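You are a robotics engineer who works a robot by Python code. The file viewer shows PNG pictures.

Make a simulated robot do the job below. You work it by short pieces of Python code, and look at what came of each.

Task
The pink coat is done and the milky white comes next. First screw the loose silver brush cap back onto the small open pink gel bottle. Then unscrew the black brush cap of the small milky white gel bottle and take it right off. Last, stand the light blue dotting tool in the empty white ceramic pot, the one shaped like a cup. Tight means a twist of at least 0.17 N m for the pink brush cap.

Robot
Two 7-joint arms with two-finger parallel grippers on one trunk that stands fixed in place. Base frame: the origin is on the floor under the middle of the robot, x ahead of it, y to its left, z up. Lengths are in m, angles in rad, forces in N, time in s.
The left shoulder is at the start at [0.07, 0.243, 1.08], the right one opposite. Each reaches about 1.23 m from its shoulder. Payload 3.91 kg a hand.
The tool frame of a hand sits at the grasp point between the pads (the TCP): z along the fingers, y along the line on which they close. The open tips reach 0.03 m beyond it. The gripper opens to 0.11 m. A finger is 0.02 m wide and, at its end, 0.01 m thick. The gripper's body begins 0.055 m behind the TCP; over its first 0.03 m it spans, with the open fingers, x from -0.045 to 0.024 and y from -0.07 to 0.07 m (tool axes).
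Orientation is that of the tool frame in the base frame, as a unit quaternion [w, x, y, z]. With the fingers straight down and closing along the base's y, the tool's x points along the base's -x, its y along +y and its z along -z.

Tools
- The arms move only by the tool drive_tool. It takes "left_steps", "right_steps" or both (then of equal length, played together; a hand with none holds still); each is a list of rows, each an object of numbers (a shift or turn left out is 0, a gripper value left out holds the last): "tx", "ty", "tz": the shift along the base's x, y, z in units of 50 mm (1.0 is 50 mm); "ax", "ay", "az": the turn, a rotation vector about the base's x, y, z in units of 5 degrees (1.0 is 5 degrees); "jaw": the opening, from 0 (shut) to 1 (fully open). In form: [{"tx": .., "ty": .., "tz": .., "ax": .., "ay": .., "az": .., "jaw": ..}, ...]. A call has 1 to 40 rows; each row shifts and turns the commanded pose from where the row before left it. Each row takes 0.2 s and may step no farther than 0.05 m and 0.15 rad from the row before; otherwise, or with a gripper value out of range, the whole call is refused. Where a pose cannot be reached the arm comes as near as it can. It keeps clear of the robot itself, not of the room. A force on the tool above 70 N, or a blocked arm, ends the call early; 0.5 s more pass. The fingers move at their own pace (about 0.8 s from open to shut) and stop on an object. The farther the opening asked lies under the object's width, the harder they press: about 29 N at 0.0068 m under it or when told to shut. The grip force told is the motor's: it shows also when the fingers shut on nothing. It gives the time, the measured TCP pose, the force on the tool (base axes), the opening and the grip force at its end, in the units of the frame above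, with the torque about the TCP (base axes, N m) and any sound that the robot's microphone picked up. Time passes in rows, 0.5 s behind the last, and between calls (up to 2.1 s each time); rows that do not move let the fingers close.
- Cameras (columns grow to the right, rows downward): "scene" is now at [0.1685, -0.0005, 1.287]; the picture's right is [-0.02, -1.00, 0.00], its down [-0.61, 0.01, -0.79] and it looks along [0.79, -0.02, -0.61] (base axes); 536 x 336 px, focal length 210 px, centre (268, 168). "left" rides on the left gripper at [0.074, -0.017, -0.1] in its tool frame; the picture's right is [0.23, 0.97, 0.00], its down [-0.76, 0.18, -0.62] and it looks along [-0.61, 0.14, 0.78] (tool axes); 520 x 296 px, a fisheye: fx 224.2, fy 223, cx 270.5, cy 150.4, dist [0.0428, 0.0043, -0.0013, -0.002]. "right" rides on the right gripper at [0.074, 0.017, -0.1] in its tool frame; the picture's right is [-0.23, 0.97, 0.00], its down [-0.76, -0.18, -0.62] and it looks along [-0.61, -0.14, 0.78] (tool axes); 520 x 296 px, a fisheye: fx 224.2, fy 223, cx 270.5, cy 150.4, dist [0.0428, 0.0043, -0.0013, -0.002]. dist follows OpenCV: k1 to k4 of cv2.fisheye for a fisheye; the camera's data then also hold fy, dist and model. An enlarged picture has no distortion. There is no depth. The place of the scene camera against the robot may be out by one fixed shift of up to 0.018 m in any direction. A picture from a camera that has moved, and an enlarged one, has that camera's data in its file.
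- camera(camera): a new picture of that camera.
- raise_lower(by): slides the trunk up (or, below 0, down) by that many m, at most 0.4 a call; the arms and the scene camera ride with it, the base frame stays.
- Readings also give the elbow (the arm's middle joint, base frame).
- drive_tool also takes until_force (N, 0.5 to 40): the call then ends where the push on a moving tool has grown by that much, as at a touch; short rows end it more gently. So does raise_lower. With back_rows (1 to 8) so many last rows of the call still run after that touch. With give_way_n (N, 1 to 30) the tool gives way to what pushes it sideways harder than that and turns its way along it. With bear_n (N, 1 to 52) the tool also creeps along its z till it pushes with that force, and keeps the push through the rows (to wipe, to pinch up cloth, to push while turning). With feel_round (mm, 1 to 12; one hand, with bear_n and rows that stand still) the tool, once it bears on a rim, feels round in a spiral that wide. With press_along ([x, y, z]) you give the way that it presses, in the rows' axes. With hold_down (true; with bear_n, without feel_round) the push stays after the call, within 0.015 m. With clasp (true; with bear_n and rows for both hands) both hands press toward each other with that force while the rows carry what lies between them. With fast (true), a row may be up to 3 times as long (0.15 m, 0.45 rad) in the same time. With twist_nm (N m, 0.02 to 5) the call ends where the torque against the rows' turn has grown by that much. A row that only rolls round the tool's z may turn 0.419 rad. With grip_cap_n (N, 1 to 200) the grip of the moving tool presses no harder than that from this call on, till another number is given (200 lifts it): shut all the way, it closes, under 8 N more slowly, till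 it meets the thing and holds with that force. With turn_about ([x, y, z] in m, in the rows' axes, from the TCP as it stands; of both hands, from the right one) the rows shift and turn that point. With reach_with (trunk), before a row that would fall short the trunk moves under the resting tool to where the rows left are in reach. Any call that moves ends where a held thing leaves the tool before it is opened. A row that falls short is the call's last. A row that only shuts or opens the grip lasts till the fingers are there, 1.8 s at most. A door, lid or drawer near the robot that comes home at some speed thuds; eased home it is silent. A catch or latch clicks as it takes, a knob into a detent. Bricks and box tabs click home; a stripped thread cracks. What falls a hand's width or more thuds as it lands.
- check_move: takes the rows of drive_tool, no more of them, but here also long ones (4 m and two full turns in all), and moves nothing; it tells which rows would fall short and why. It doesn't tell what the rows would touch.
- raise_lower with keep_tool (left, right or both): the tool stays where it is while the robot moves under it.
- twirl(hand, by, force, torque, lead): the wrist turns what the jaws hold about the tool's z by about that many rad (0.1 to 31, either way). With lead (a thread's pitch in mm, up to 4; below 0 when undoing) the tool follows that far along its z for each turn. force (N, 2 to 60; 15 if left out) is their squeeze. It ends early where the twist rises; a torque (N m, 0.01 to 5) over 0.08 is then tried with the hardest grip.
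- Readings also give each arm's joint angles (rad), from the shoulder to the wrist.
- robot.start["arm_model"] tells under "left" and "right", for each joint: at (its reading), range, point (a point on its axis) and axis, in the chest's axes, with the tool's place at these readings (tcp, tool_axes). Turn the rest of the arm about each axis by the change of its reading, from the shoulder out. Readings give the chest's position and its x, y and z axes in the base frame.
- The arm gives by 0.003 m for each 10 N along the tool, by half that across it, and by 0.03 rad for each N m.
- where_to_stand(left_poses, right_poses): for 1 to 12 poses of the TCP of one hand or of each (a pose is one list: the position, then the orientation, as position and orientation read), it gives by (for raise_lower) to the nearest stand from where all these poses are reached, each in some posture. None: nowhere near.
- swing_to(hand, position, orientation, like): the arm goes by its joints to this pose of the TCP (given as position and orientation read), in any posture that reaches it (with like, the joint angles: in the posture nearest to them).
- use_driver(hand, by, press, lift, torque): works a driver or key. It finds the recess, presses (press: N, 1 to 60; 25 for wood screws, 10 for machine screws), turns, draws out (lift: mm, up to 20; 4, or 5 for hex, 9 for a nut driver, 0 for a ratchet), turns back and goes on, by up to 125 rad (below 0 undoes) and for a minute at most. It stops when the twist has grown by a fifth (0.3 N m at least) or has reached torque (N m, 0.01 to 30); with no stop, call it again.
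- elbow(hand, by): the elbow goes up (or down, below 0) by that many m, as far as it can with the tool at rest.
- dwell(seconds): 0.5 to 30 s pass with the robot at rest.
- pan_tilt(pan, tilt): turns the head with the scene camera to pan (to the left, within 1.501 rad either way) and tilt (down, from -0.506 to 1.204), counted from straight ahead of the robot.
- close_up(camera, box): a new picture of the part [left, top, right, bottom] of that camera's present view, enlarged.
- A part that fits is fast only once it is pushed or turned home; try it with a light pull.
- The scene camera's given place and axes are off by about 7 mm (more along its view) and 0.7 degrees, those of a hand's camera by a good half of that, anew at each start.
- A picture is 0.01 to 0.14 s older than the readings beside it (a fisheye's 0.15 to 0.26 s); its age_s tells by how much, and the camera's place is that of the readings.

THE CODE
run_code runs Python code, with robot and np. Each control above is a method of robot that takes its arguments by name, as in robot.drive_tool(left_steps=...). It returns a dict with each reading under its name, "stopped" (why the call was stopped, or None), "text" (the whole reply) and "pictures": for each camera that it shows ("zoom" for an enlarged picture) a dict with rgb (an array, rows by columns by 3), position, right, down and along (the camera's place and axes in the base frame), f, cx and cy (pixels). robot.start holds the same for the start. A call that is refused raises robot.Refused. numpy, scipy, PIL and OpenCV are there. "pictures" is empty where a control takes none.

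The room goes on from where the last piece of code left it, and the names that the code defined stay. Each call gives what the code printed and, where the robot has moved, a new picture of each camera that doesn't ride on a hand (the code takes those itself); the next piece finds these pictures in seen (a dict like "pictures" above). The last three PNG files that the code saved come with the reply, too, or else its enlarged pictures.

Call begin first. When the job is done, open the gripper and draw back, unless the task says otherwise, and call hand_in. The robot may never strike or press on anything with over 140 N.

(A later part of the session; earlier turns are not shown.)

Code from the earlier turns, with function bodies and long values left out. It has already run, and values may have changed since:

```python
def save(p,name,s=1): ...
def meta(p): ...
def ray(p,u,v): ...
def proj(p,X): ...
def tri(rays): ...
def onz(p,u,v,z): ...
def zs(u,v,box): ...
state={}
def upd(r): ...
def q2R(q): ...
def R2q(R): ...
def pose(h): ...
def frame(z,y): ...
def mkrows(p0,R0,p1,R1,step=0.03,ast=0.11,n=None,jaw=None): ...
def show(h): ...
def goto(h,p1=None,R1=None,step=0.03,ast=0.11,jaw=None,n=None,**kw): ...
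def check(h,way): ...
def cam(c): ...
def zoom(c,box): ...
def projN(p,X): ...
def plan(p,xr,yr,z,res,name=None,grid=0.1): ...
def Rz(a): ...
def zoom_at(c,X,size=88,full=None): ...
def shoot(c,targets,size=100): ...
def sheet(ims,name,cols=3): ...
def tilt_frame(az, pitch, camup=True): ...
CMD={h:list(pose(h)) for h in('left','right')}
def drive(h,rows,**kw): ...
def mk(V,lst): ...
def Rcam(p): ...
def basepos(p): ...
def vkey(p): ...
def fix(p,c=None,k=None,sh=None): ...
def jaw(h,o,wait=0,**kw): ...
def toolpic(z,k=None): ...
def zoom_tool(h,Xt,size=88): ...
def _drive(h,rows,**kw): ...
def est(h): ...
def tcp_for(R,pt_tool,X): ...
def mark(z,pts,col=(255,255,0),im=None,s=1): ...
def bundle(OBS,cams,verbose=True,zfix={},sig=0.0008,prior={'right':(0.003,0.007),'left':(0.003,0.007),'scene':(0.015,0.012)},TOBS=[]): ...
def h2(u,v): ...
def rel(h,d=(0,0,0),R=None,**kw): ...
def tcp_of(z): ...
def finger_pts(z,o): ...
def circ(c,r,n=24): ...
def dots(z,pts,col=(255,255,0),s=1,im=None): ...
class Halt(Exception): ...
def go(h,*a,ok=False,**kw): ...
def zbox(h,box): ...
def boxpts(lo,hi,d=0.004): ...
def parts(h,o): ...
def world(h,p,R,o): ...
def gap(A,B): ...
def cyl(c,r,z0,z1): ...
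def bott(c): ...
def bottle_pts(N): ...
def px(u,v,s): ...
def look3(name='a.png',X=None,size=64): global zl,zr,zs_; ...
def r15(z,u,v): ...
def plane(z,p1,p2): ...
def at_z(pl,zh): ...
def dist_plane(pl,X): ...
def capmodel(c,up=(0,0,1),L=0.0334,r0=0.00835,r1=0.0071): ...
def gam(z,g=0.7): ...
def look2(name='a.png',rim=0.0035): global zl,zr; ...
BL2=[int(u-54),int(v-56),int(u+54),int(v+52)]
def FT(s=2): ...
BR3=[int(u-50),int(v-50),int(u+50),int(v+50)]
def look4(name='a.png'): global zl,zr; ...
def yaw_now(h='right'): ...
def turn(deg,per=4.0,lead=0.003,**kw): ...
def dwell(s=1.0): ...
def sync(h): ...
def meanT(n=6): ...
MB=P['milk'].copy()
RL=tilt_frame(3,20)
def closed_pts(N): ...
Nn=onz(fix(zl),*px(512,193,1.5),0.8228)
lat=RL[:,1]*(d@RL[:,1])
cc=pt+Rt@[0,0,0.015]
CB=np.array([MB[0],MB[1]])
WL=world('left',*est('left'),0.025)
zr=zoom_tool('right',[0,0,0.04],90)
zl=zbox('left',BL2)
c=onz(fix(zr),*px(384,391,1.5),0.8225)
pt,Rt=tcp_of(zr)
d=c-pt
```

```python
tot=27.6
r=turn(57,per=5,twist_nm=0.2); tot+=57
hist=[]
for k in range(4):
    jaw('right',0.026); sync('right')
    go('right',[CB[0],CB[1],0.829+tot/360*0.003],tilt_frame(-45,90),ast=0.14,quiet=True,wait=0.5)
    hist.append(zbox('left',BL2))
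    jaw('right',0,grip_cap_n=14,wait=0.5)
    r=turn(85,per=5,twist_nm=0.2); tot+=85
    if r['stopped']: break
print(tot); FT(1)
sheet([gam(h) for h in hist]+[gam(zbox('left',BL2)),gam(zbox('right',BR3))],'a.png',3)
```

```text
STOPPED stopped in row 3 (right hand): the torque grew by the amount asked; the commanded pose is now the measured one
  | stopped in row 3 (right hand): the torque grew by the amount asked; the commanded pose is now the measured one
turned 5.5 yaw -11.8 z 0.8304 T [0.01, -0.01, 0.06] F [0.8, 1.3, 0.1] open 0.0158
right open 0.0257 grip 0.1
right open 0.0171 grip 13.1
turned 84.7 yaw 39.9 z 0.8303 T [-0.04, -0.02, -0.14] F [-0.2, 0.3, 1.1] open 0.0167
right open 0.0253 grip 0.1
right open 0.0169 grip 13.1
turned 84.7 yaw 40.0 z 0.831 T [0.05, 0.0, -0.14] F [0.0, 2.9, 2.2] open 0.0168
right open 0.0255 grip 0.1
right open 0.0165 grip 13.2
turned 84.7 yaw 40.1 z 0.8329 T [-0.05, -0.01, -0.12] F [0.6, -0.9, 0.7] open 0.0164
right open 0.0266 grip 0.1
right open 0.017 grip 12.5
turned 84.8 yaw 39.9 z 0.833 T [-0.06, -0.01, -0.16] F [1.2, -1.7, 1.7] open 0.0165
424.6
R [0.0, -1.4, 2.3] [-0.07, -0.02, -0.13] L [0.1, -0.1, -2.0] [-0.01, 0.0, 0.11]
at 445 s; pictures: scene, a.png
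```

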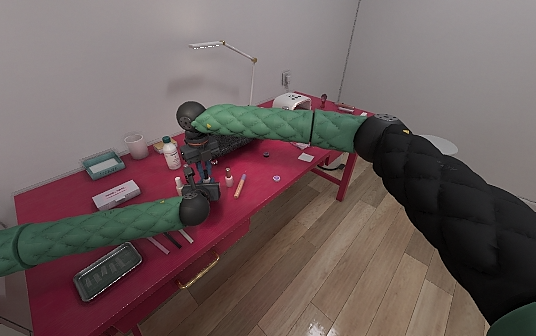

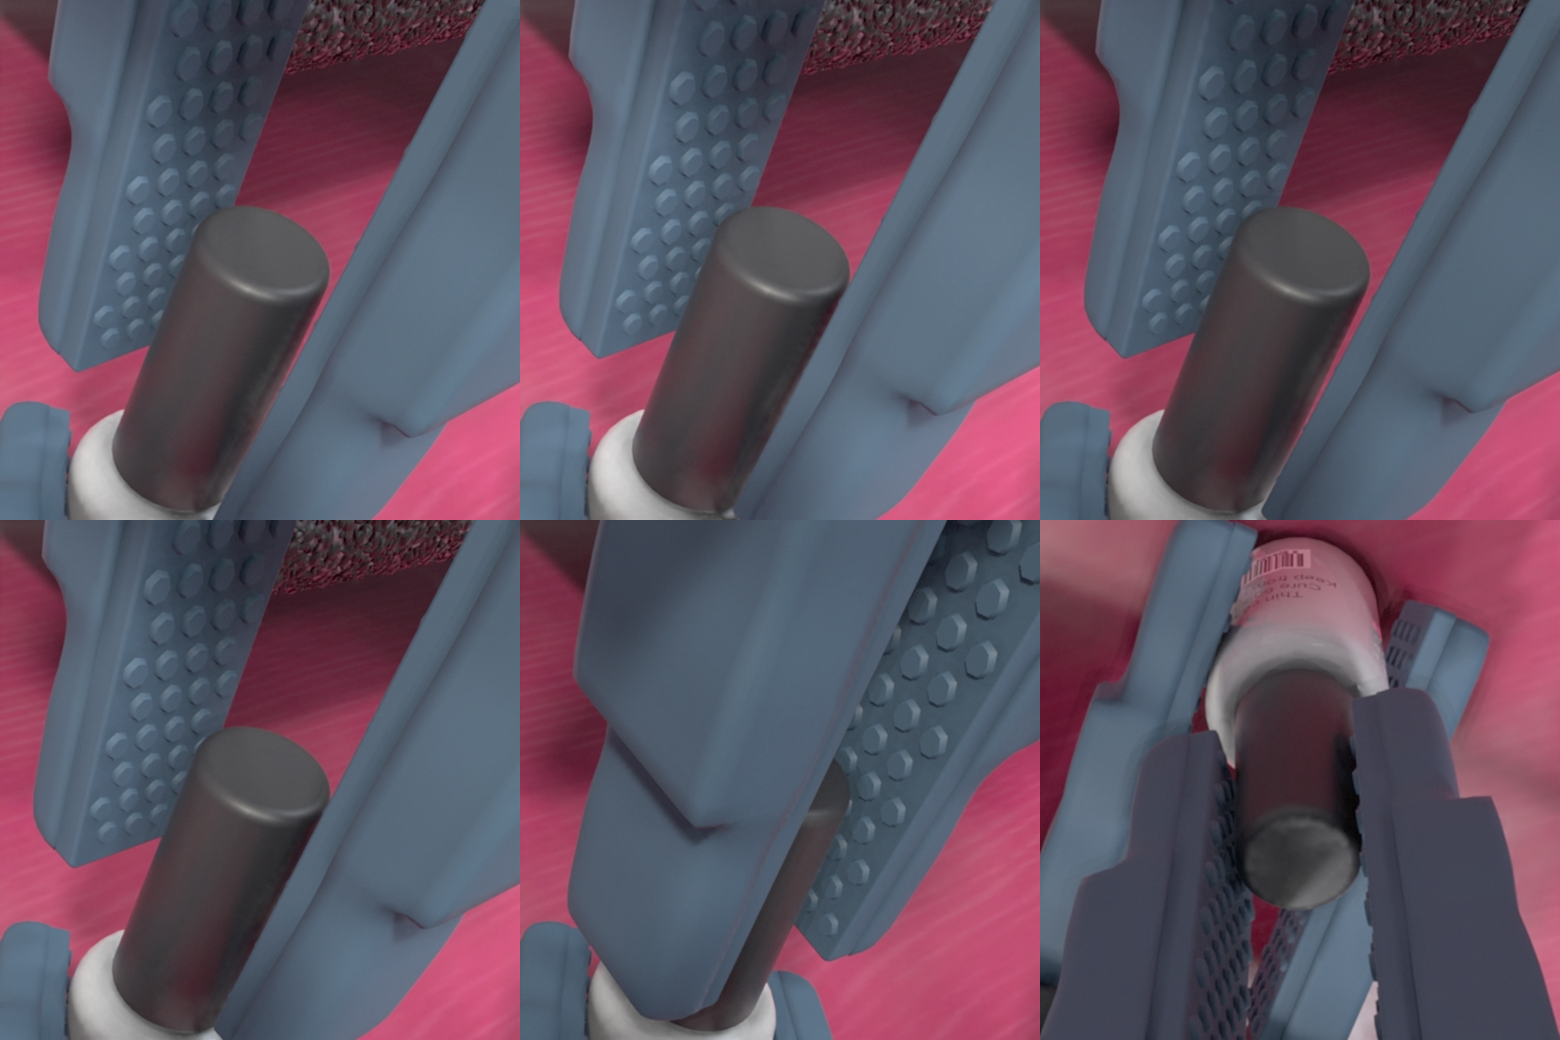

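```python
jaw('right',0.026); sync('right')
go('right',[CB[0],CB[1],0.8285],tilt_frame(-20,90),ast=0.14,quiet=True,wait=0.5)
jaw('right',0,grip_cap_n=200,wait=0.5); meanT(2)
za=zbox('left',BL2); zb=zbox('right',BR3)
for i in range(10):
    r=drive('right',[dict(az=1.25/5)]*2,twist_nm=0.6); m=meanT(2)
    if r['stopped']: break
sheet([gam(za),gam(zb),gam(zbox('left',BL2)),gam(zbox('right',BR3))],'a.png',2)
```

```text
right open 0.0264 grip 0.0
right open 0.0161 grip 28.7
   Tz right 0.018 left -0.014  F [ 0.6  1.5 -0.2] yaw -19.9 open 0.0161 0.0262
   Tz right -0.015 left -0.037  F [0.8 2.  1.1] yaw -17.4 open 0.0161 0.0262
   Tz right -0.062 left 0.037  F [2.7 1.4 1.5] yaw -15.2 open 0.016 0.0262
   Tz right -0.137 left 0.157  F [2.7 1.3 2.1] yaw -12.9 open 0.016 0.0262
   Tz right -0.293 left 0.269  F [1.6 2.8 1.6] yaw -10.2 open 0.016 0.0262
   Tz right -0.292 left 0.304  F [1.2 1.3 2.9] yaw -7.7 open 0.0161 0.0262
   Tz right -0.287 left 0.303  F [1.6 0.6 2.6] yaw -5.4 open 0.0161 0.0261
   Tz right -0.250 left 0.270  F [-0.   0.4  2.2] yaw -2.9 open 0.0161 0.0256
   Tz right -0.260 left 0.261  F [ 1.  -0.1  1.8] yaw -0.3 open 0.0161 0.0255
   Tz right -0.181 left 0.201  F [ 1.5  0.5 -0.4] yaw 2.3 open 0.0161 0.0253
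   Tz right -0.124 left 0.131  F [ 0.9 -0.7  1.2] yaw 4.8 open 0.0161 0.025
at 467 s; pictures: scene, a.png
```

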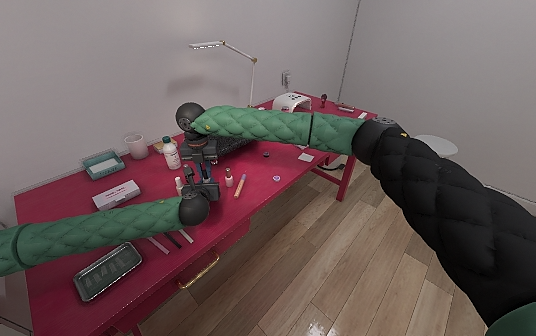

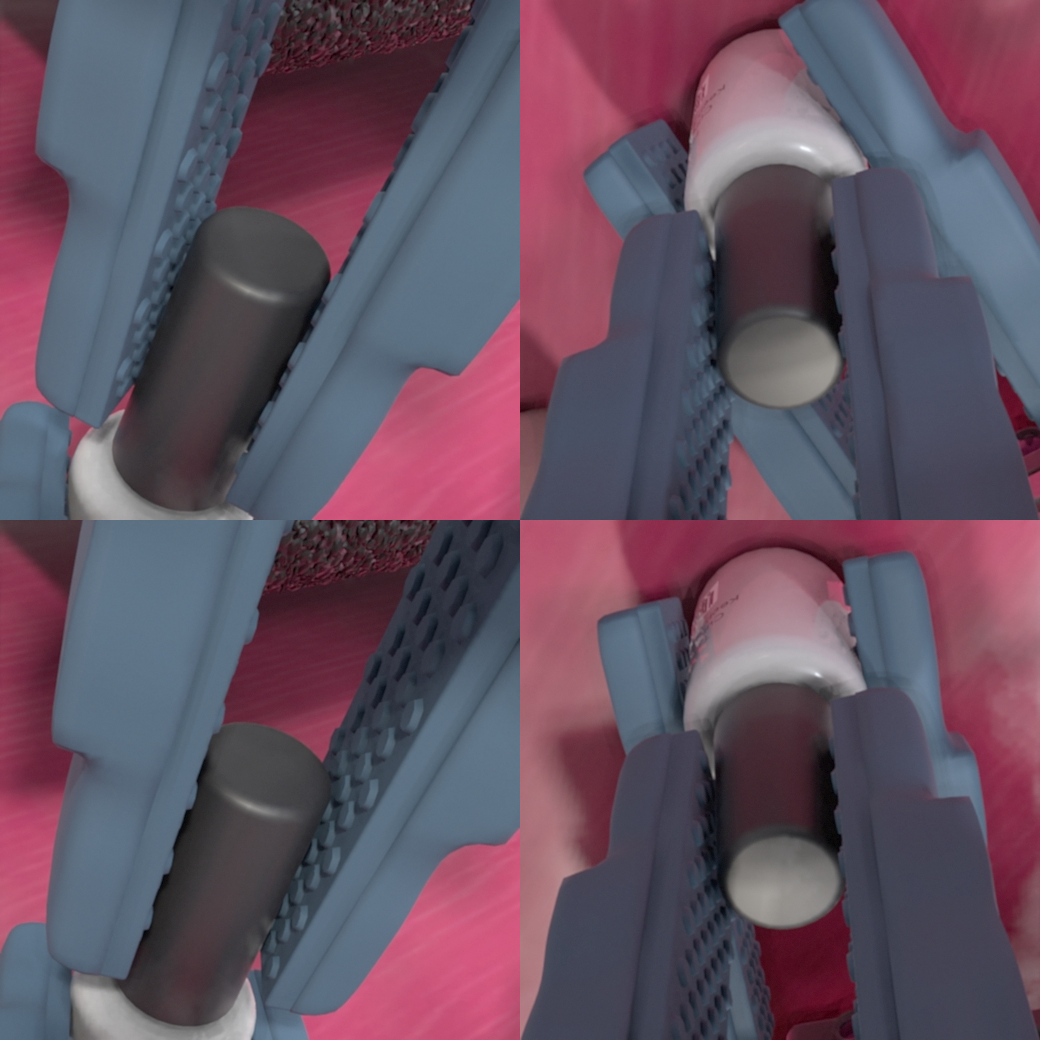

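```python
for i in range(10):
    r=drive('right',[dict(az=1.0/5)]*2,twist_nm=0.6); m=meanT(2)
    if r['stopped'] or state['left_opening']>0.0256 or state['right_opening']>0.0168: break
sheet([gam(zbox('left',BL2)),gam(zbox('right',BR3))],'a.png',2)
```

```text
Tz right -0.291 left 0.283  F [0.4 0.4 2.2] yaw 6.4 open 0.0161 0.0244
   Tz right -0.288 left 0.296  F [2.  1.2 2.2] yaw 8.6 open 0.016 0.0244
   Tz right -0.285 left 0.274  F [2.5 0.7 0.3] yaw 10.4 open 0.0161 0.0244
   Tz right -0.266 left 0.261  F [0.1 0.6 1.2] yaw 12.6 open 0.0165 0.0244
   Tz right -0.244 left 0.255  F [ 2.8 -1.2  2.2] yaw 14.6 open 0.0164 0.0244
   Tz right -0.240 left 0.246  F [ 1.1 -0.4  2.7] yaw 16.7 open 0.0169 0.0244
at 477 s; pictures: scene, a.png
```

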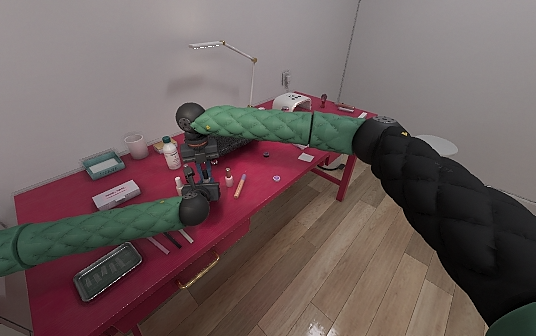

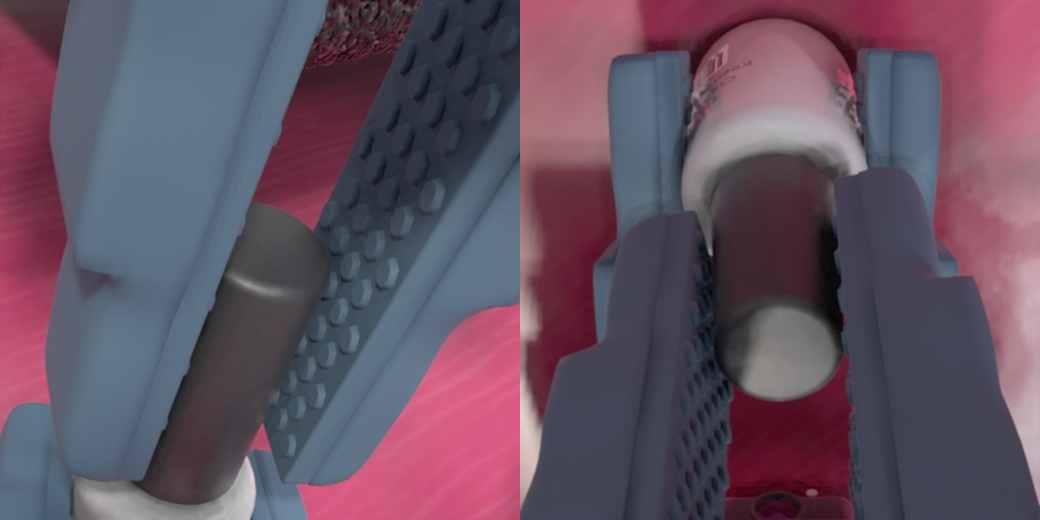

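```python
jaw('right',0.024); print(sync('right'))
print(gap(world('right',[CB[0],CB[1],0.821],tilt_frame(3,90),0.024),WL),gap(world('right',[CB[0],CB[1],0.821],tilt_frame(25,90),0.018),WL))
go('right',[CB[0],CB[1],0.826],tilt_frame(1,90),ast=0.1,quiet=True,wait=0.5); sync('right')
go('right',[CB[0],CB[1],0.8212],tilt_frame(1,90),step=0.001,until_force=3,wait=0.5,ok=True); print(est('right')[0])
look4()
```

```text
right open 0.024 grip 0.1
[0.7605 0.2018 0.8283]
(0.0019, 'f1', 'f1') (0.0006, 'f-1', 'f-1')
right p [0.7625 0.2028 0.8209] z [ 0.006  -0.0039 -1.    ] y [ 0.018  -0.9998  0.0041] F [0.5, 0.2, -0.3] T [-0.01, -0.02, 0.0] open 0.024 g 0.0
[0.7627 0.2023 0.8213]
at 481 s; pictures: scene, a.png
```

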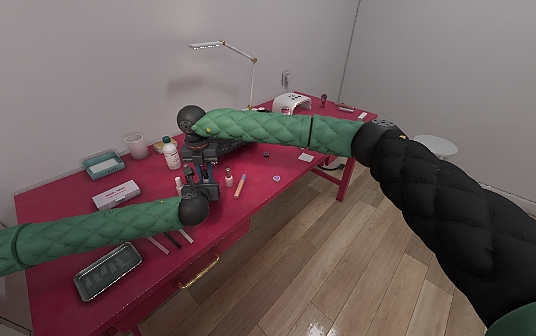

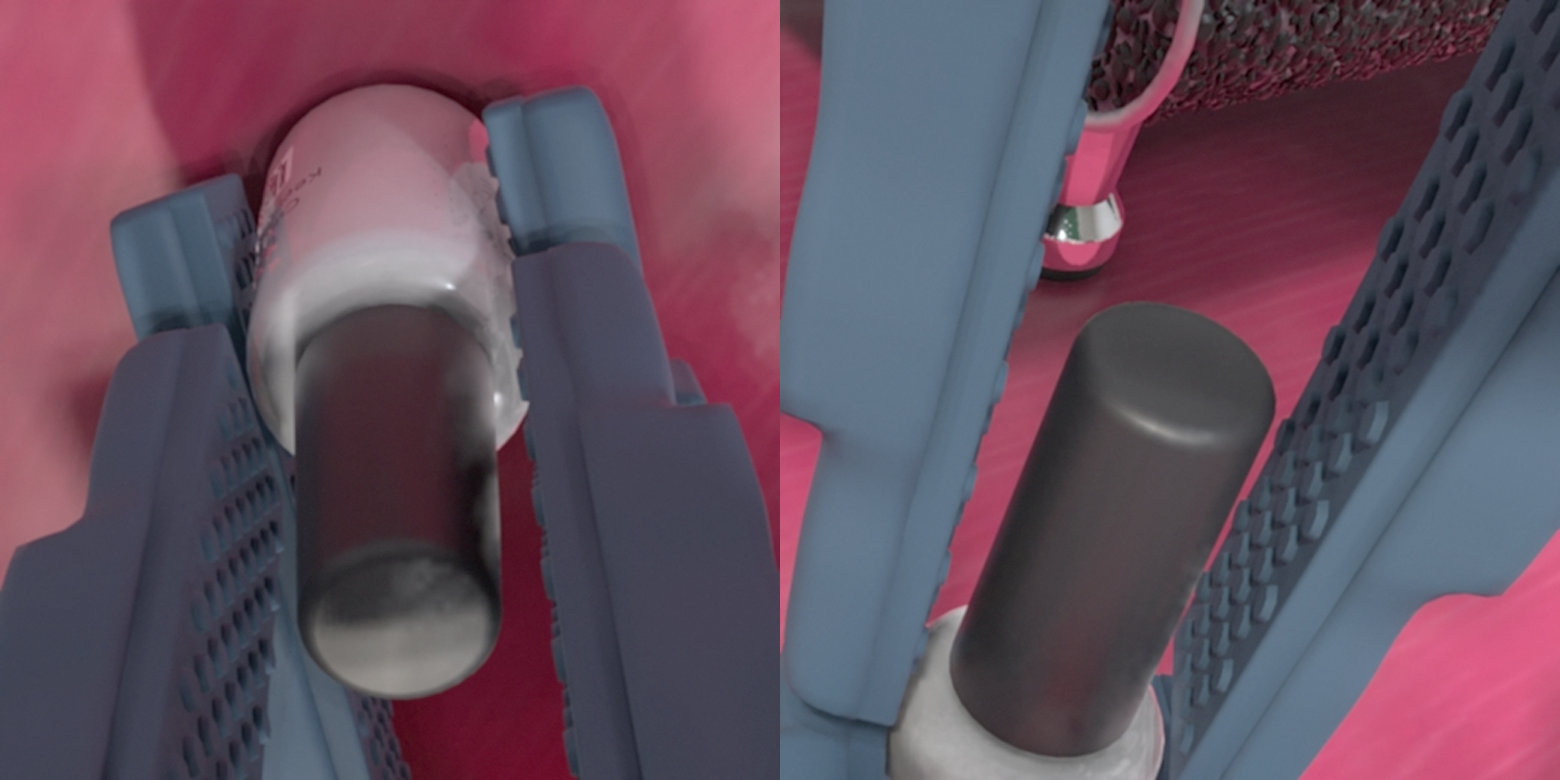

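```python
c=onz(fix(zr),*px(399,622,1.5),0.8222); pt,Rt=tcp_of(zr); d=c-pt; print(c,d)
rel('right',[d[0]*0.8,d[1]*0.8,0.0003],quiet=True,wait=0.5)
jaw('right',0,grip_cap_n=200,wait=0.5); meanT(2)
for i in range(8):
    r=drive('right',[dict(az=1.0/5)]*2,twist_nm=0.6); m=meanT(3)
    if r['stopped'] or state['left_opening']>0.0256: break
look4()
```

```text
[0.7594 0.2026 0.8222] [-0.0032  0.0003  0.0008]
right open 0.0162 grip 29.0
   Tz right 0.015 left -0.006  F [-0.   0.1  0.2] yaw 1.0 open 0.0162 0.0244
   Tz right -0.135 left 0.183  F [-0.  -2.3 -1.8] yaw 2.8 open 0.0162 0.0244
   Tz right -0.260 left 0.275  F [ 0.  -0.4 -1.6] yaw 4.5 open 0.0162 0.0244
   Tz right -0.338 left 0.354  F [ 2.1  0.6 -0.7] yaw 6.1 open 0.0167 0.0243
   Tz right -0.368 left 0.376  F [ 1.5 -2.9  0.1] yaw 8.4 open 0.0167 0.0243
   Tz right -0.369 left 0.375  F [ 2.  -1.8  0.5] yaw 10.2 open 0.0167 0.0243
   Tz right -0.269 left 0.275  F [ 2.2 -2.8  0.1] yaw 12.4 open 0.0167 0.0243
   Tz right -0.326 left 0.299  F [ 0.4 -2.8 -0.8] yaw 14.6 open 0.0168 0.0243
   Tz right -0.287 left 0.281  F [ 0.6 -3.5  0.5] yaw 16.2 open 0.0171 0.0243
at 502 s; pictures: scene, a.png
```

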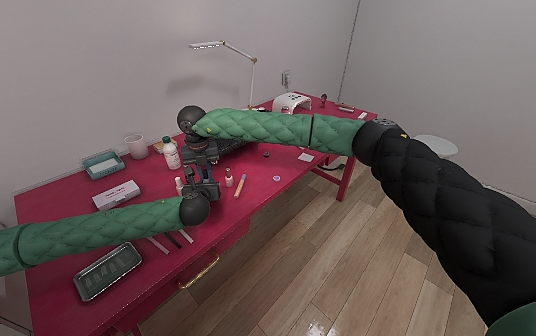

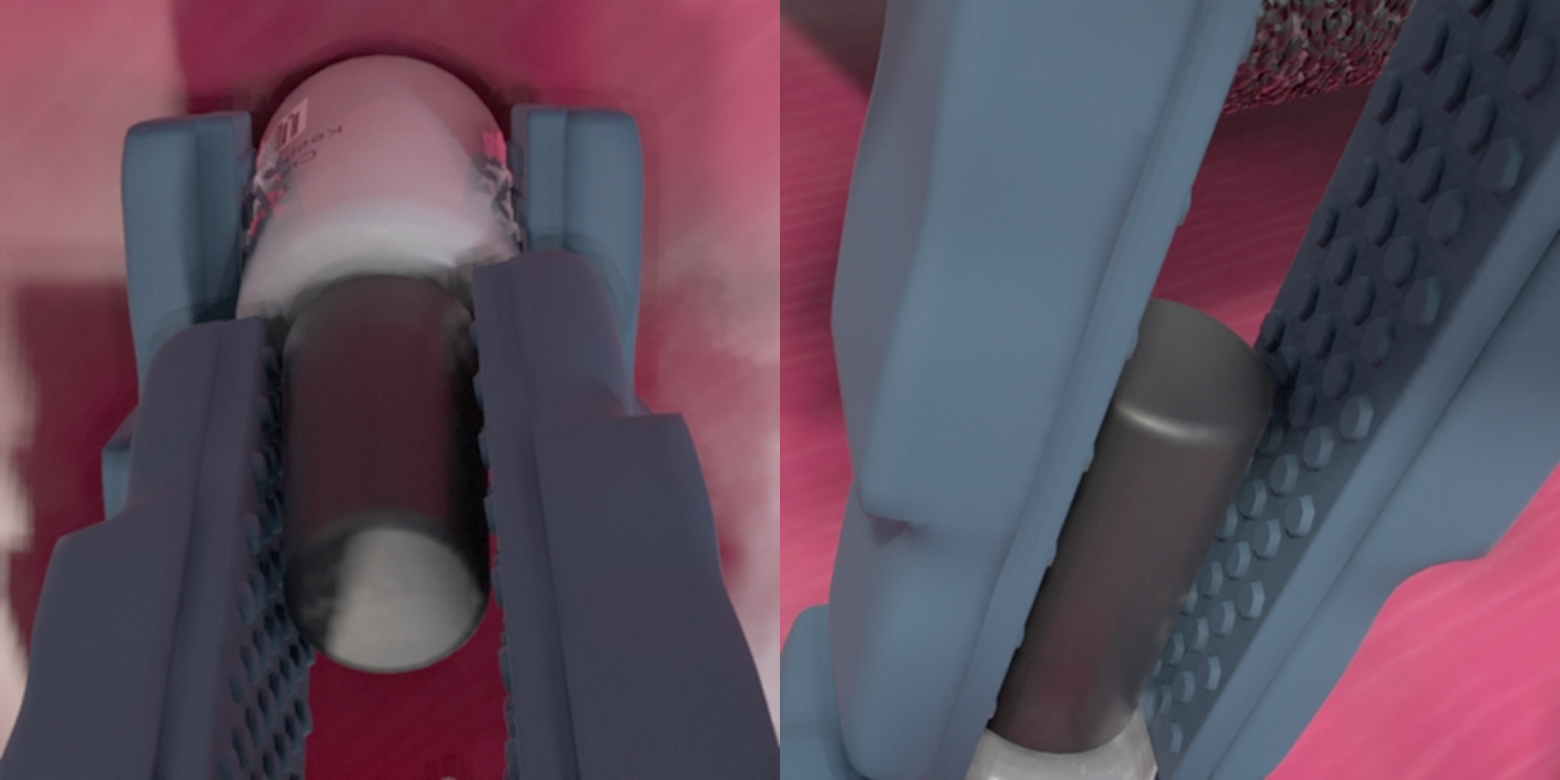

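```python
CB=np.array([0.7598,0.2024])
def regrip(yaw,z=0.8212):
    jaw('right',0.024); sync('right')
    go('right',[CB[0],CB[1],z+0.001],tilt_frame(yaw,90),ast=0.1,quiet=True,wait=0.5); sync('right')
    go('right',[CB[0],CB[1],z],tilt_frame(yaw,90),step=0.001,until_force=4,wait=0.5,ok=True,quiet=True); print(est('right')[0])
    jaw('right',0,grip_cap_n=200,wait=0.5); meanT(2)
regrip(2)
for i in range(8):
    r=drive('right',[dict(az=1.0/5)]*2,twist_nm=0.6); m=meanT(3)
    if r['stopped'] or state['left_opening']>0.0256: break
look4()
```

```text
right open 0.0243 grip 0.3
[0.7606 0.2016 0.8215]
right open 0.0166 grip 28.8
   Tz right -0.012 left 0.005  F [-0.3 -2.6  0.3] yaw 1.8 open 0.0166 0.0243
   Tz right -0.142 left 0.146  F [-0.4 -3.2 -0.5] yaw 3.2 open 0.0166 0.0243
   Tz right -0.236 left 0.220  F [ 1.  -2.4 -0.1] yaw 5.3 open 0.0165 0.0243
   Tz right -0.303 left 0.283  F [-0.9 -3.5  0.2] yaw 7.1 open 0.0166 0.0243
   Tz right -0.342 left 0.359  F [-0.8 -3.9  1.5] yaw 9.2 open 0.0166 0.0243
   Tz right -0.341 left 0.362  F [-0.2 -2.9  1.5] yaw 11.3 open 0.0164 0.0243
   Tz right -0.354 left 0.351  F [-0.9 -2.6  0.7] yaw 13.2 open 0.0165 0.0243
   Tz right -0.312 left 0.336  F [ 0.6 -2.4  0.3] yaw 15.2 open 0.0165 0.0243
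   Tz right -0.315 left 0.300  F [-0.8 -3.9  0.1] yaw 17.4 open 0.0165 0.0243
at 525 s; pictures: scene, a.png
```

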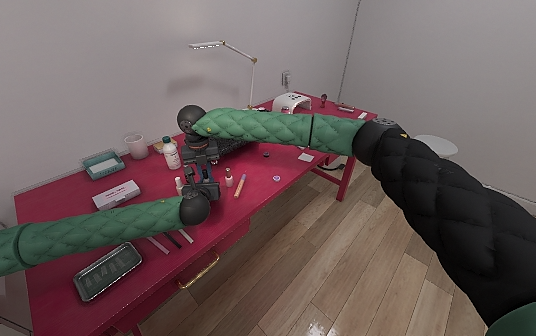

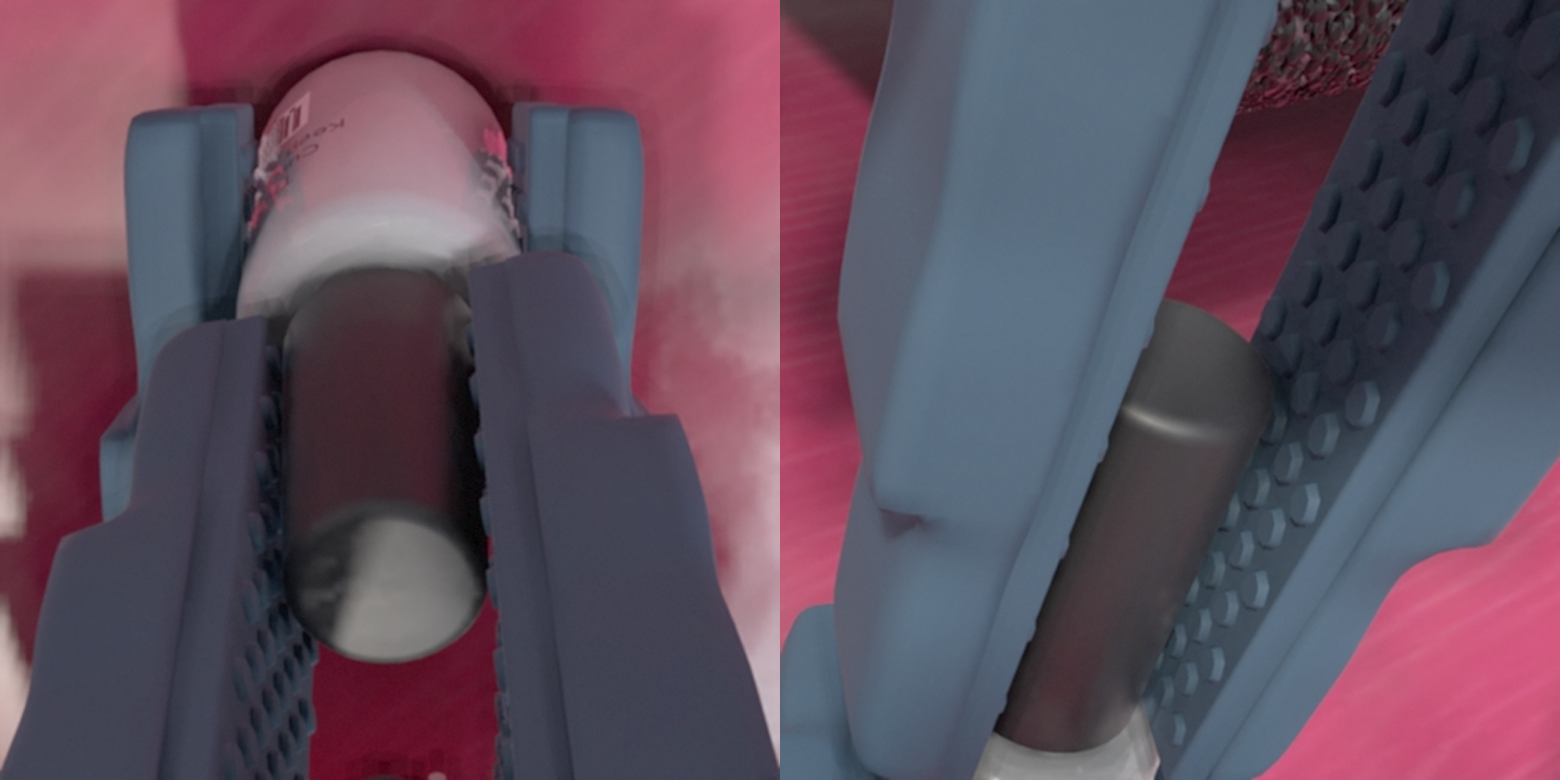

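```python
for i in range(6):
    r=drive('right',[dict(az=1.5/5,tz=0.00002/0.05)]*2,twist_nm=0.6); m=meanT(2)
    if r['stopped'] or state['left_opening']>0.0256 or state['right_opening']>0.0171 or abs(m[4])>4: break
look4()
```

```text
Tz right -0.265 left 0.262  F [-1.1 -4.6  0. ] yaw 20.4 open 0.0165 0.0243
   Tz right -0.204 left 0.223  F [ 0.5 -4.2  0.7] yaw 23.3 open 0.0165 0.0243
   Tz right -0.186 left 0.181  F [-0.3 -4.7  0.6] yaw 26.2 open 0.0165 0.0243
   Tz right -0.155 left 0.130  F [ 1.6 -6.4  1.6] yaw 29.4 open 0.0165 0.0243
   Tz right -0.092 left 0.085  F [ 0.2 -5.8  1.7] yaw 32.5 open 0.0165 0.0243
   Tz right -0.049 left 0.040  F [-0.2 -7.   1.7] yaw 35.6 open 0.0165 0.0243
at 535 s; pictures: scene, a.png
```

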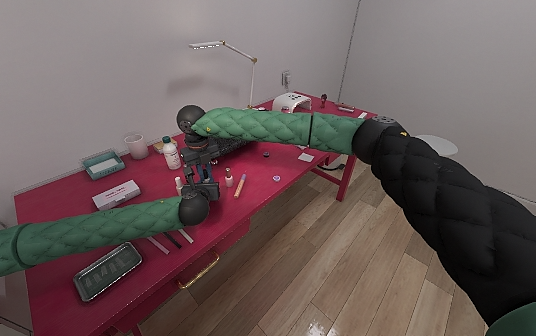

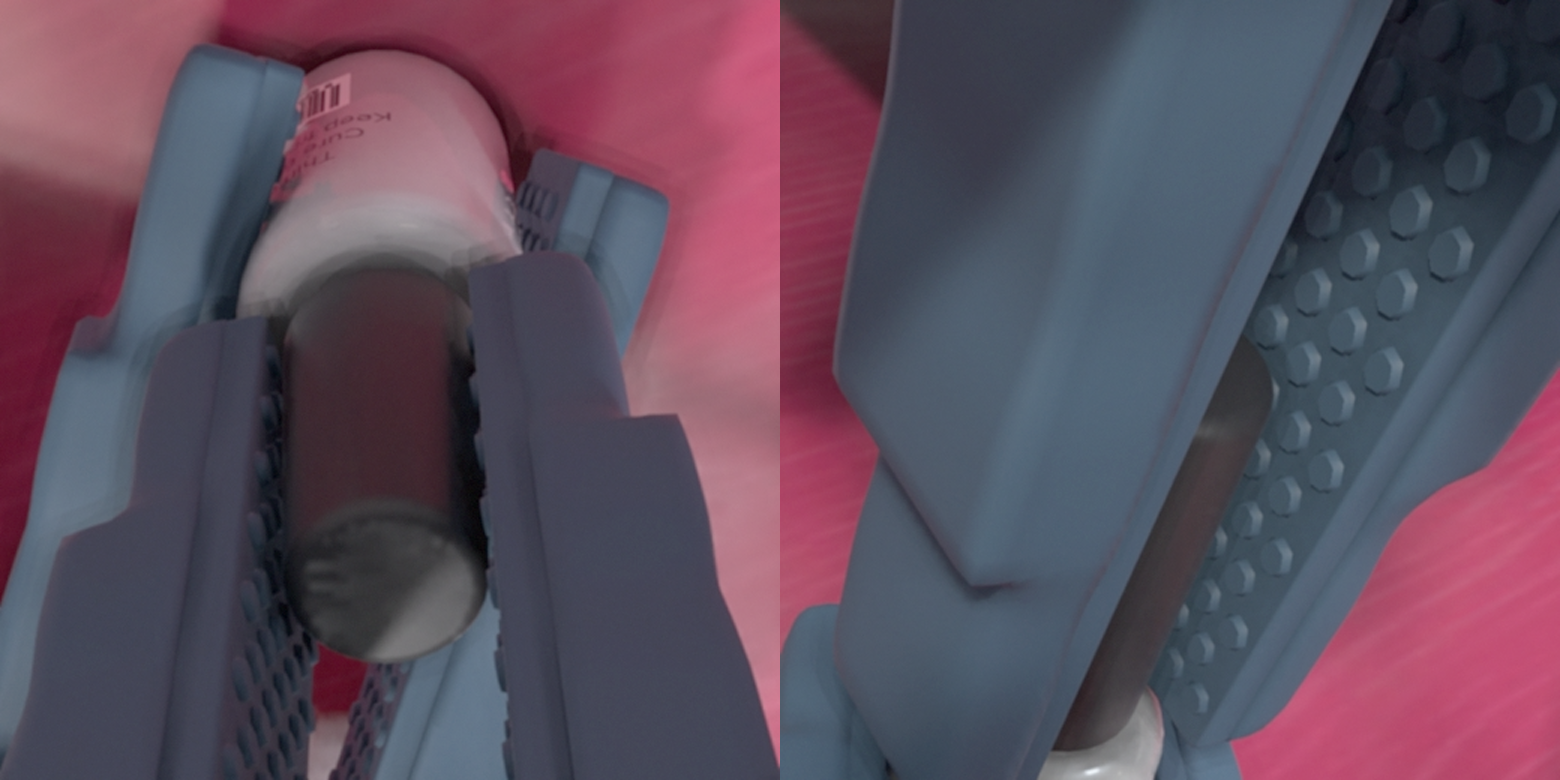

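```python
tot=0; hist=[]
def stroke(deg=85):
    global tot
    jaw('right',0.025); sync('right')
    zt=0.828+tot/360*0.003
    if abs(CMD['right'][0][2]-zt)>0.003: go('right',[CB[0],CB[1],zt],None,step=0.004,quiet=True)
    go('right',[CB[0],CB[1],zt],tilt_frame(-45,90),ast=0.14,quiet=True,wait=0.5)
    hist.append(zbox('left',BL2))
    jaw('right',0,grip_cap_n=14,wait=0.5)
    y0=yaw_now(); r=turn(deg,per=5,twist_nm=0.2); tot+=yaw_now()-y0
    return r
for k in range(5):
    r=stroke()
    if r['stopped']: break
print(tot); FT(1)
sheet([gam(h) for h in hist]+[gam(zbox('right',BR3))],'a.png',3)
```

```text
right open 0.0243 grip 0.1
right open 0.0173 grip 13.2
turned 84.8 yaw 39.9 z 0.8299 T [-0.26, -0.02, -0.04] F [1.2, -9.2, 2.9] open 0.016
right open 0.0253 grip 0.2
right open 0.0174 grip 13.3
turned 84.7 yaw 39.8 z 0.827 T [-0.48, -0.01, -0.02] F [0.1, -14.1, 0.0] open 0.0165
right open 0.0255 grip 0.1
right open 0.0175 grip 13.5
turned 84.8 yaw 40.1 z 0.8272 T [-0.43, -0.03, -0.07] F [1.7, -13.4, -0.2] open 0.0165
right open 0.0255 grip 0.0
right open 0.0173 grip 13.6
turned 84.9 yaw 40.1 z 0.8299 T [-0.43, -0.02, -0.07] F [2.3, -15.4, 1.4] open 0.0164
right open 0.0254 grip 0.1
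right open 0.0171 grip 13.9
turned 84.8 yaw 40.0 z 0.8301 T [-0.65, 0.02, -0.14] F [-0.8, -21.7, 2.0] open 0.0163
423.9717530199787
R [-1.1, -21.5, 2.4] [-0.62, -0.04, -0.11] L [1.7, 20.6, -1.7] [-0.46, 0.07, 0.31]
at 591 s; pictures: scene, a.png
```

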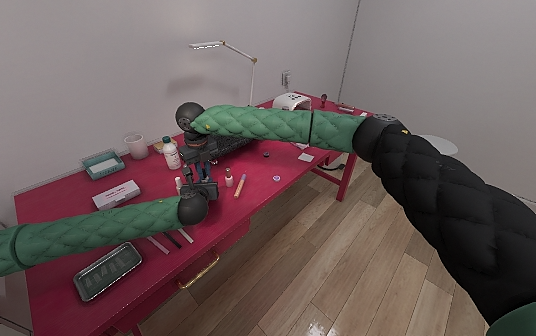

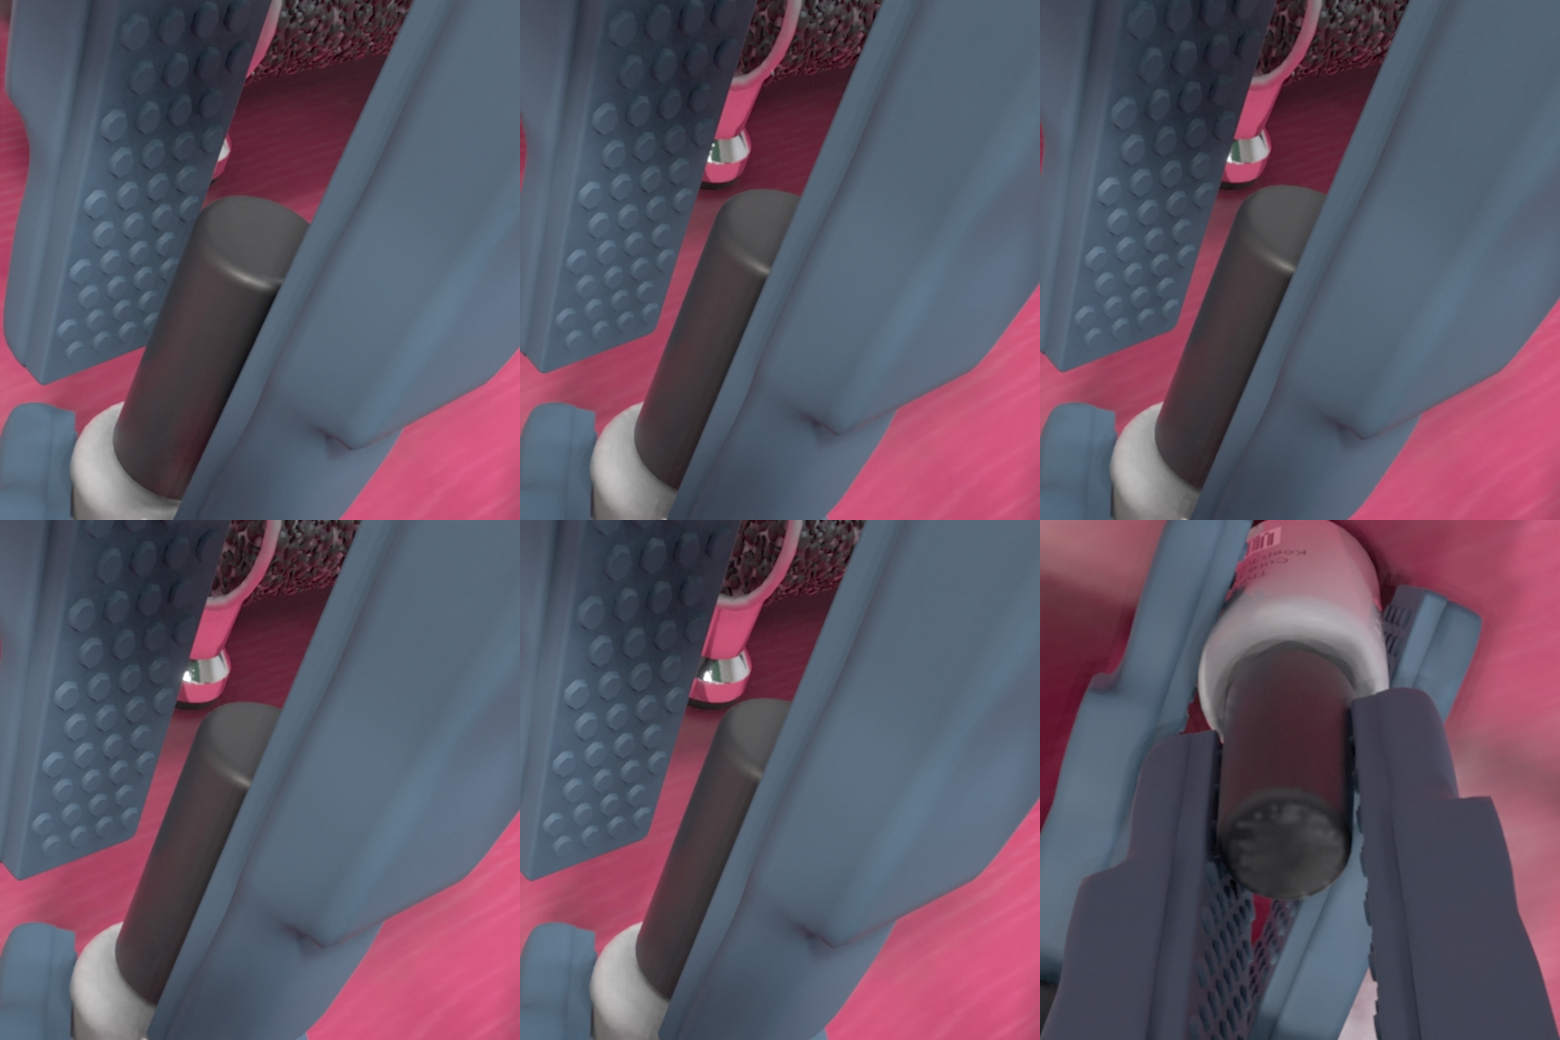

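```python
for i in range(4):
    F=np.array(state['right_force']); 
    if np.hypot(F[0],F[1])<2: break
    rel('right',[F[0]*0.00022,F[1]*0.00022,0],step=0.001,quiet=True); FT(0.7)
jaw('right',0.032,wait=0.8); print(sync('right')); show('left'); print(est('left')[0])
go('right',None,tilt_frame(-45,90),ast=0.14,wait=0.8); print(sync('right'))
look4()
```

```text
R [-0.8, -13.4, 1.3] [-0.45, -0.03, -0.05] L [1.4, 13.6, -2.5] [-0.22, 0.09, 0.2]
R [-2.2, -9.2, 1.5] [-0.31, 0.0, 0.01] L [1.2, 8.0, -2.4] [-0.15, 0.1, 0.15]
R [-1.1, -3.9, 0.9] [-0.2, 0.01, -0.05] L [0.3, 4.3, -1.7] [0.0, 0.09, 0.1]
R [2.5, -2.1, 2.9] [-0.16, -0.06, -0.05] L [-2.9, 2.7, -3.0] [0.04, 0.03, 0.04]
right open 0.0323 grip 0.1
[0.7557 0.1977 0.8285]
left p [0.7481 0.2001 0.7786] z [ 0.9391  0.0586 -0.3385] y [ 0.0611 -0.9981 -0.0035] F [-0.1, 0.7, 0.7] T [0.03, 0.05, 0.0] open 0.0243 g 28.0
[0.7474 0.2005 0.7778]
right p [0.7562 0.199  0.8296] z [ 0.0011 -0.0026 -1.    ] y [-0.7061 -0.7081  0.0011] F [0.3, 1.2, -0.4] T [-0.02, -0.01, 0.02] open 0.0323 g 0.2
[0.7565 0.1989 0.829 ]
at 602 s; pictures: scene, a.png
```

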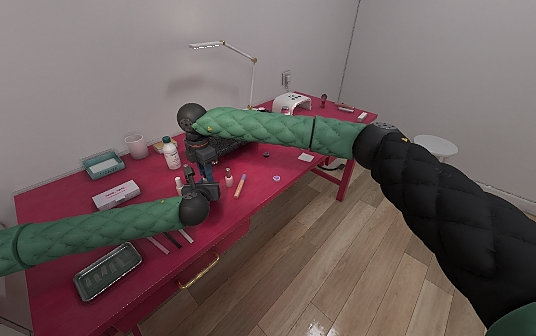

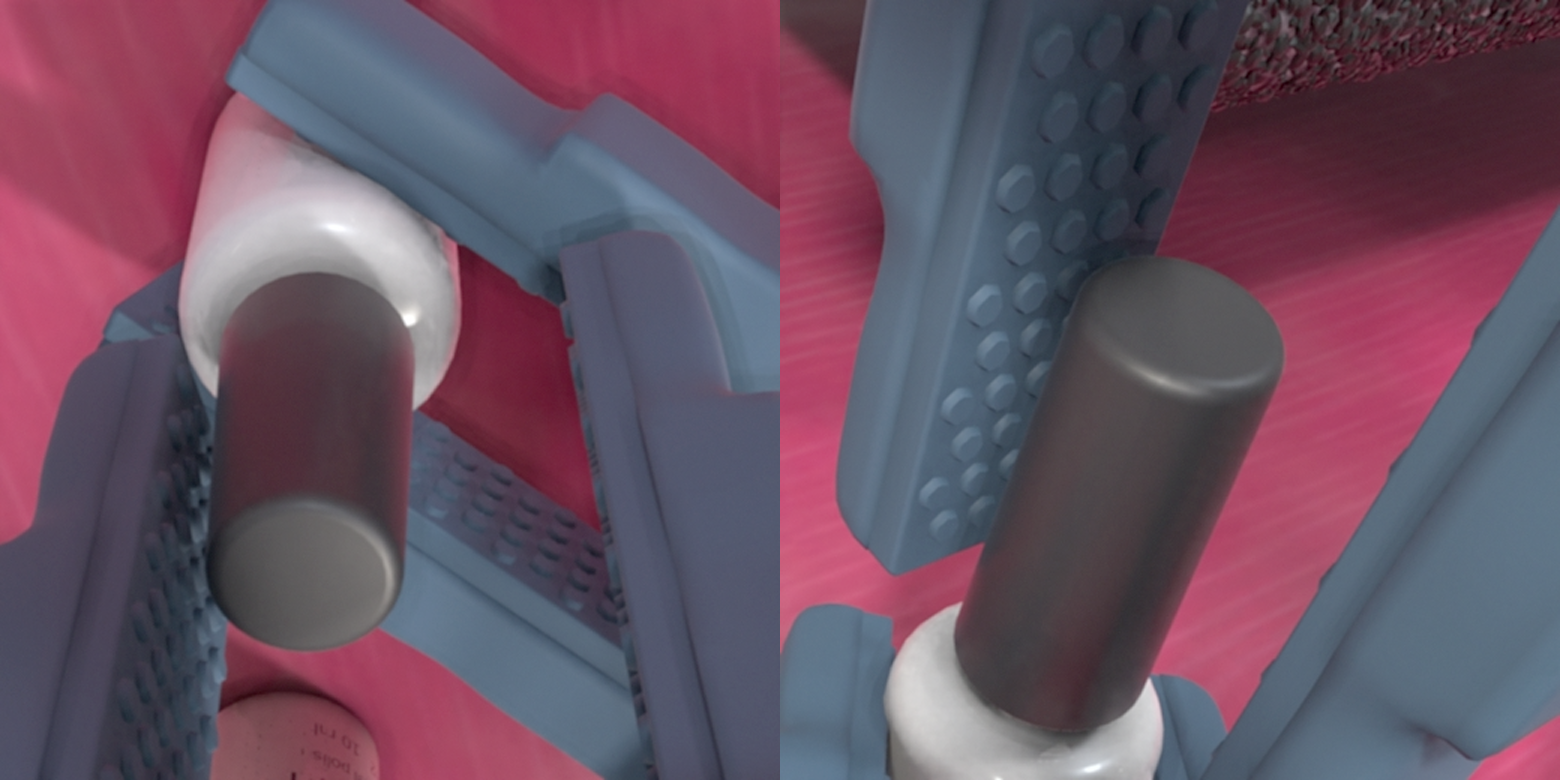

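```python
c=onz(fix(zr),*px(307,574,1.5),0.8255); pt,Rt=tcp_of(zr); d=c-pt; print(c,d)
rel('right',[d[0],d[1],-0.001],step=0.002,quiet=True,wait=0.6); CBm=est('right')[0]; print(CBm)
za=zbox('right',BR3)
jaw('right',0,grip_cap_n=14,wait=0.5); FT(0.5)
for i in range(3):
    r=turn(28.3,per=5,twist_nm=0.2); tot+=28.3
    if r['stopped'] or np.linalg.norm(state['right_force'])>6: break
FT(0.7); print(tot)
sheet([gam(za),gam(zbox('right',BR3)),gam(zbox('left',BL2))],'a.png')
```

```text
[0.7612 0.2039 0.8255] [ 0.0048  0.005  -0.0035]
[0.7617 0.205  0.8271]
right open 0.0167 grip 12.1
R [-0.8, -2.3, 0.9] [-0.07, 0.06, -0.03] L [-0.6, 1.7, -0.8] [-0.04, 0.0, 0.02]
turned 28.4 yaw -16.6 z 0.8279 T [-0.11, 0.08, -0.02] F [-2.6, -1.4, 0.1] open 0.0167
turned 28.4 yaw 11.8 z 0.8292 T [-0.13, 0.04, -0.02] F [-1.0, -5.8, 0.0] open 0.0167
turned 28.2 yaw 40.0 z 0.8286 T [-0.23, 0.05, 0.0] F [-0.5, -6.7, -0.8] open 0.0167
R [-1.5, -7.2, 0.3] [-0.23, 0.06, -0.01] L [1.5, 7.0, -0.1] [-0.14, 0.04, 0.12]
508.8717530199787
at 612 s; pictures: scene, a.png
```

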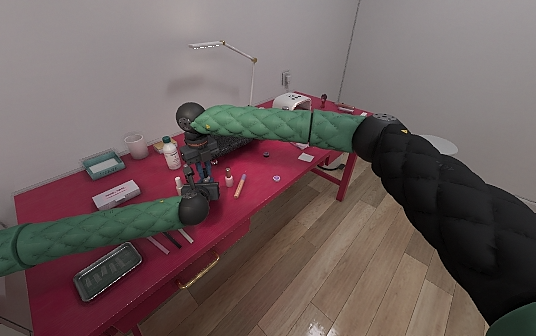

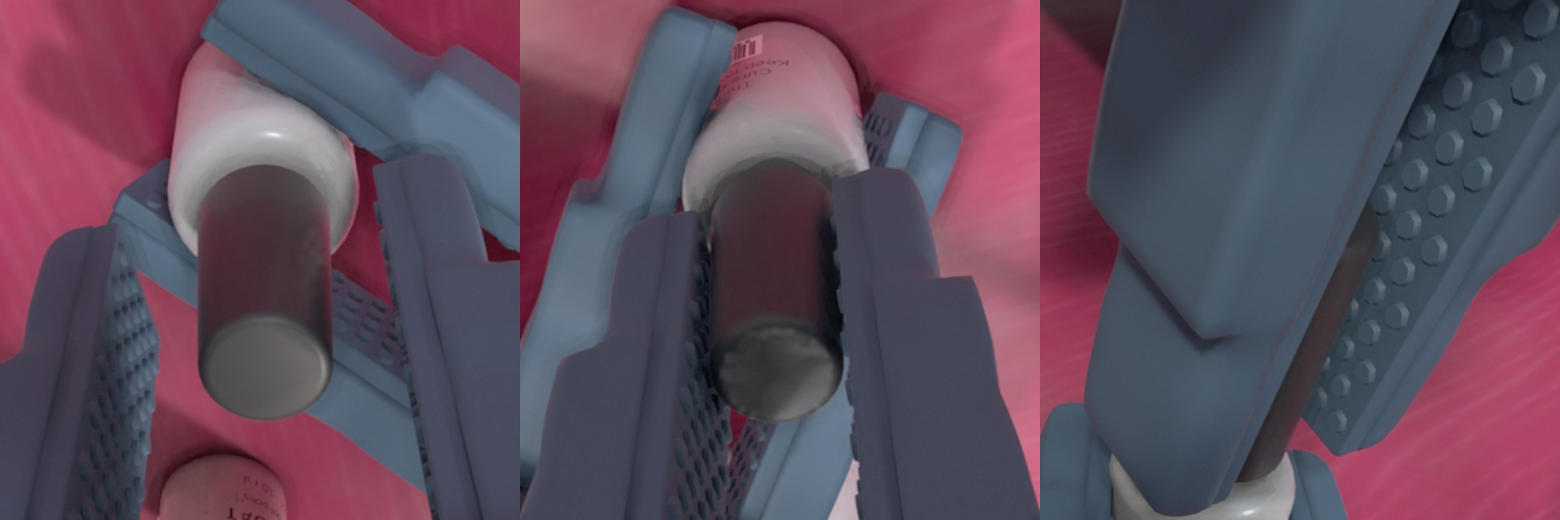

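```python
def ease(lim=2.0,n=3):
    for i in range(n):
        F=np.array(state['right_force'])
        if np.hypot(F[0],F[1])<lim: break
        rel('right',[F[0]*0.00015,F[1]*0.00015,0],step=0.001,quiet=True); FT(0.7)
ease()
jaw('right',0.028,wait=0.6)
go('right',None,tilt_frame(-40,90),ast=0.14,wait=0.8); zr=zbox('right',BR3); hist=[zr,zbox('left',BL2)]
jaw('right',0,grip_cap_n=14,wait=0.5); FT(0.7); ease()
rel('right',[0,0,0.0008],quiet=True); FT(0.7)
for i in range(5):
    r=turn(14,per=5,lead=0.006,twist_nm=0.2); tot+=14; FT(0.7); ease(3.0,1)
    if r['stopped']: break
print(tot)
sheet([gam(h) for h in hist]+[gam(zbox('right',BR3)),gam(zbox('left',BL2))],'a.png',2)
```

```text
R [-1.5, -6.2, 1.1] [-0.16, 0.06, -0.07] L [1.1, 5.0, -0.4] [-0.11, 0.02, 0.08]
R [-1.2, -4.0, 0.4] [-0.12, 0.01, -0.02] L [0.6, 4.0, -0.9] [-0.08, 0.0, 0.07]
R [-1.0, -3.5, 1.4] [-0.09, 0.04, 0.0] L [0.6, 2.8, -2.0] [-0.04, 0.06, 0.07]
right open 0.0284 grip 0.1
right p [0.7602 0.2028 0.8278] z [-0.0026 -0.0012 -1.    ] y [-0.6377 -0.7702  0.0026] F [-0.1, 0.1, 0.0] T [0.02, -0.04, 0.02] open 0.0284 g 0.0
right open 0.0172 grip 13.8
R [0.6, -0.1, -0.6] [0.05, -0.02, 0.05] L [-1.3, -1.1, -0.5] [-0.02, -0.02, 0.01]
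R [1.1, 2.8, 0.3] [0.05, -0.05, 0.0] L [-1.0, -1.2, 0.1] [0.05, 0.01, -0.04]
turned 14.1 yaw -26.0 z 0.8286 T [-0.03, 0.0, 0.0] F [0.0, 1.0, -1.7] open 0.0172
R [0.5, 0.9, -1.2] [0.0, 0.01, 0.04] L [0.6, -0.1, 1.6] [0.0, -0.02, 0.0]
turned 14.0 yaw -12.0 z 0.8288 T [0.02, 0.0, -0.04] F [-0.8, -0.3, -3.3] open 0.0172
R [0.1, 0.8, -1.2] [-0.02, -0.02, -0.01] L [-0.4, -0.5, 2.4] [-0.04, 0.0, -0.02]
turned 14.2 yaw 2.2 z 0.829 T [-0.02, -0.04, -0.03] F [0.0, 0.5, -2.6] open 0.0172
R [0.9, 0.2, -2.9] [0.06, -0.02, -0.02] L [-0.9, 0.4, 2.6] [-0.03, -0.02, -0.03]
turned 13.9 yaw 16.1 z 0.8287 T [-0.09, -0.04, -0.01] F [0.5, -2.5, -1.4] open 0.0172
R [0.9, -2.3, -1.2] [-0.09, 0.0, -0.02] L [-0.6, 1.8, 1.3] [-0.04, -0.04, 0.04]
turned 13.8 yaw 29.9 z 0.8301 T [0.0, 0.0, 0.0] F [-0.2, -0.9, -0.7] open 0.0172
R [-0.2, -1.6, -0.7] [-0.03, -0.02, -0.03] L [0.3, 1.9, 0.0] [-0.03, -0.03, 0.02]
578.8717530199788
at 631 s; pictures: scene, a.png
```

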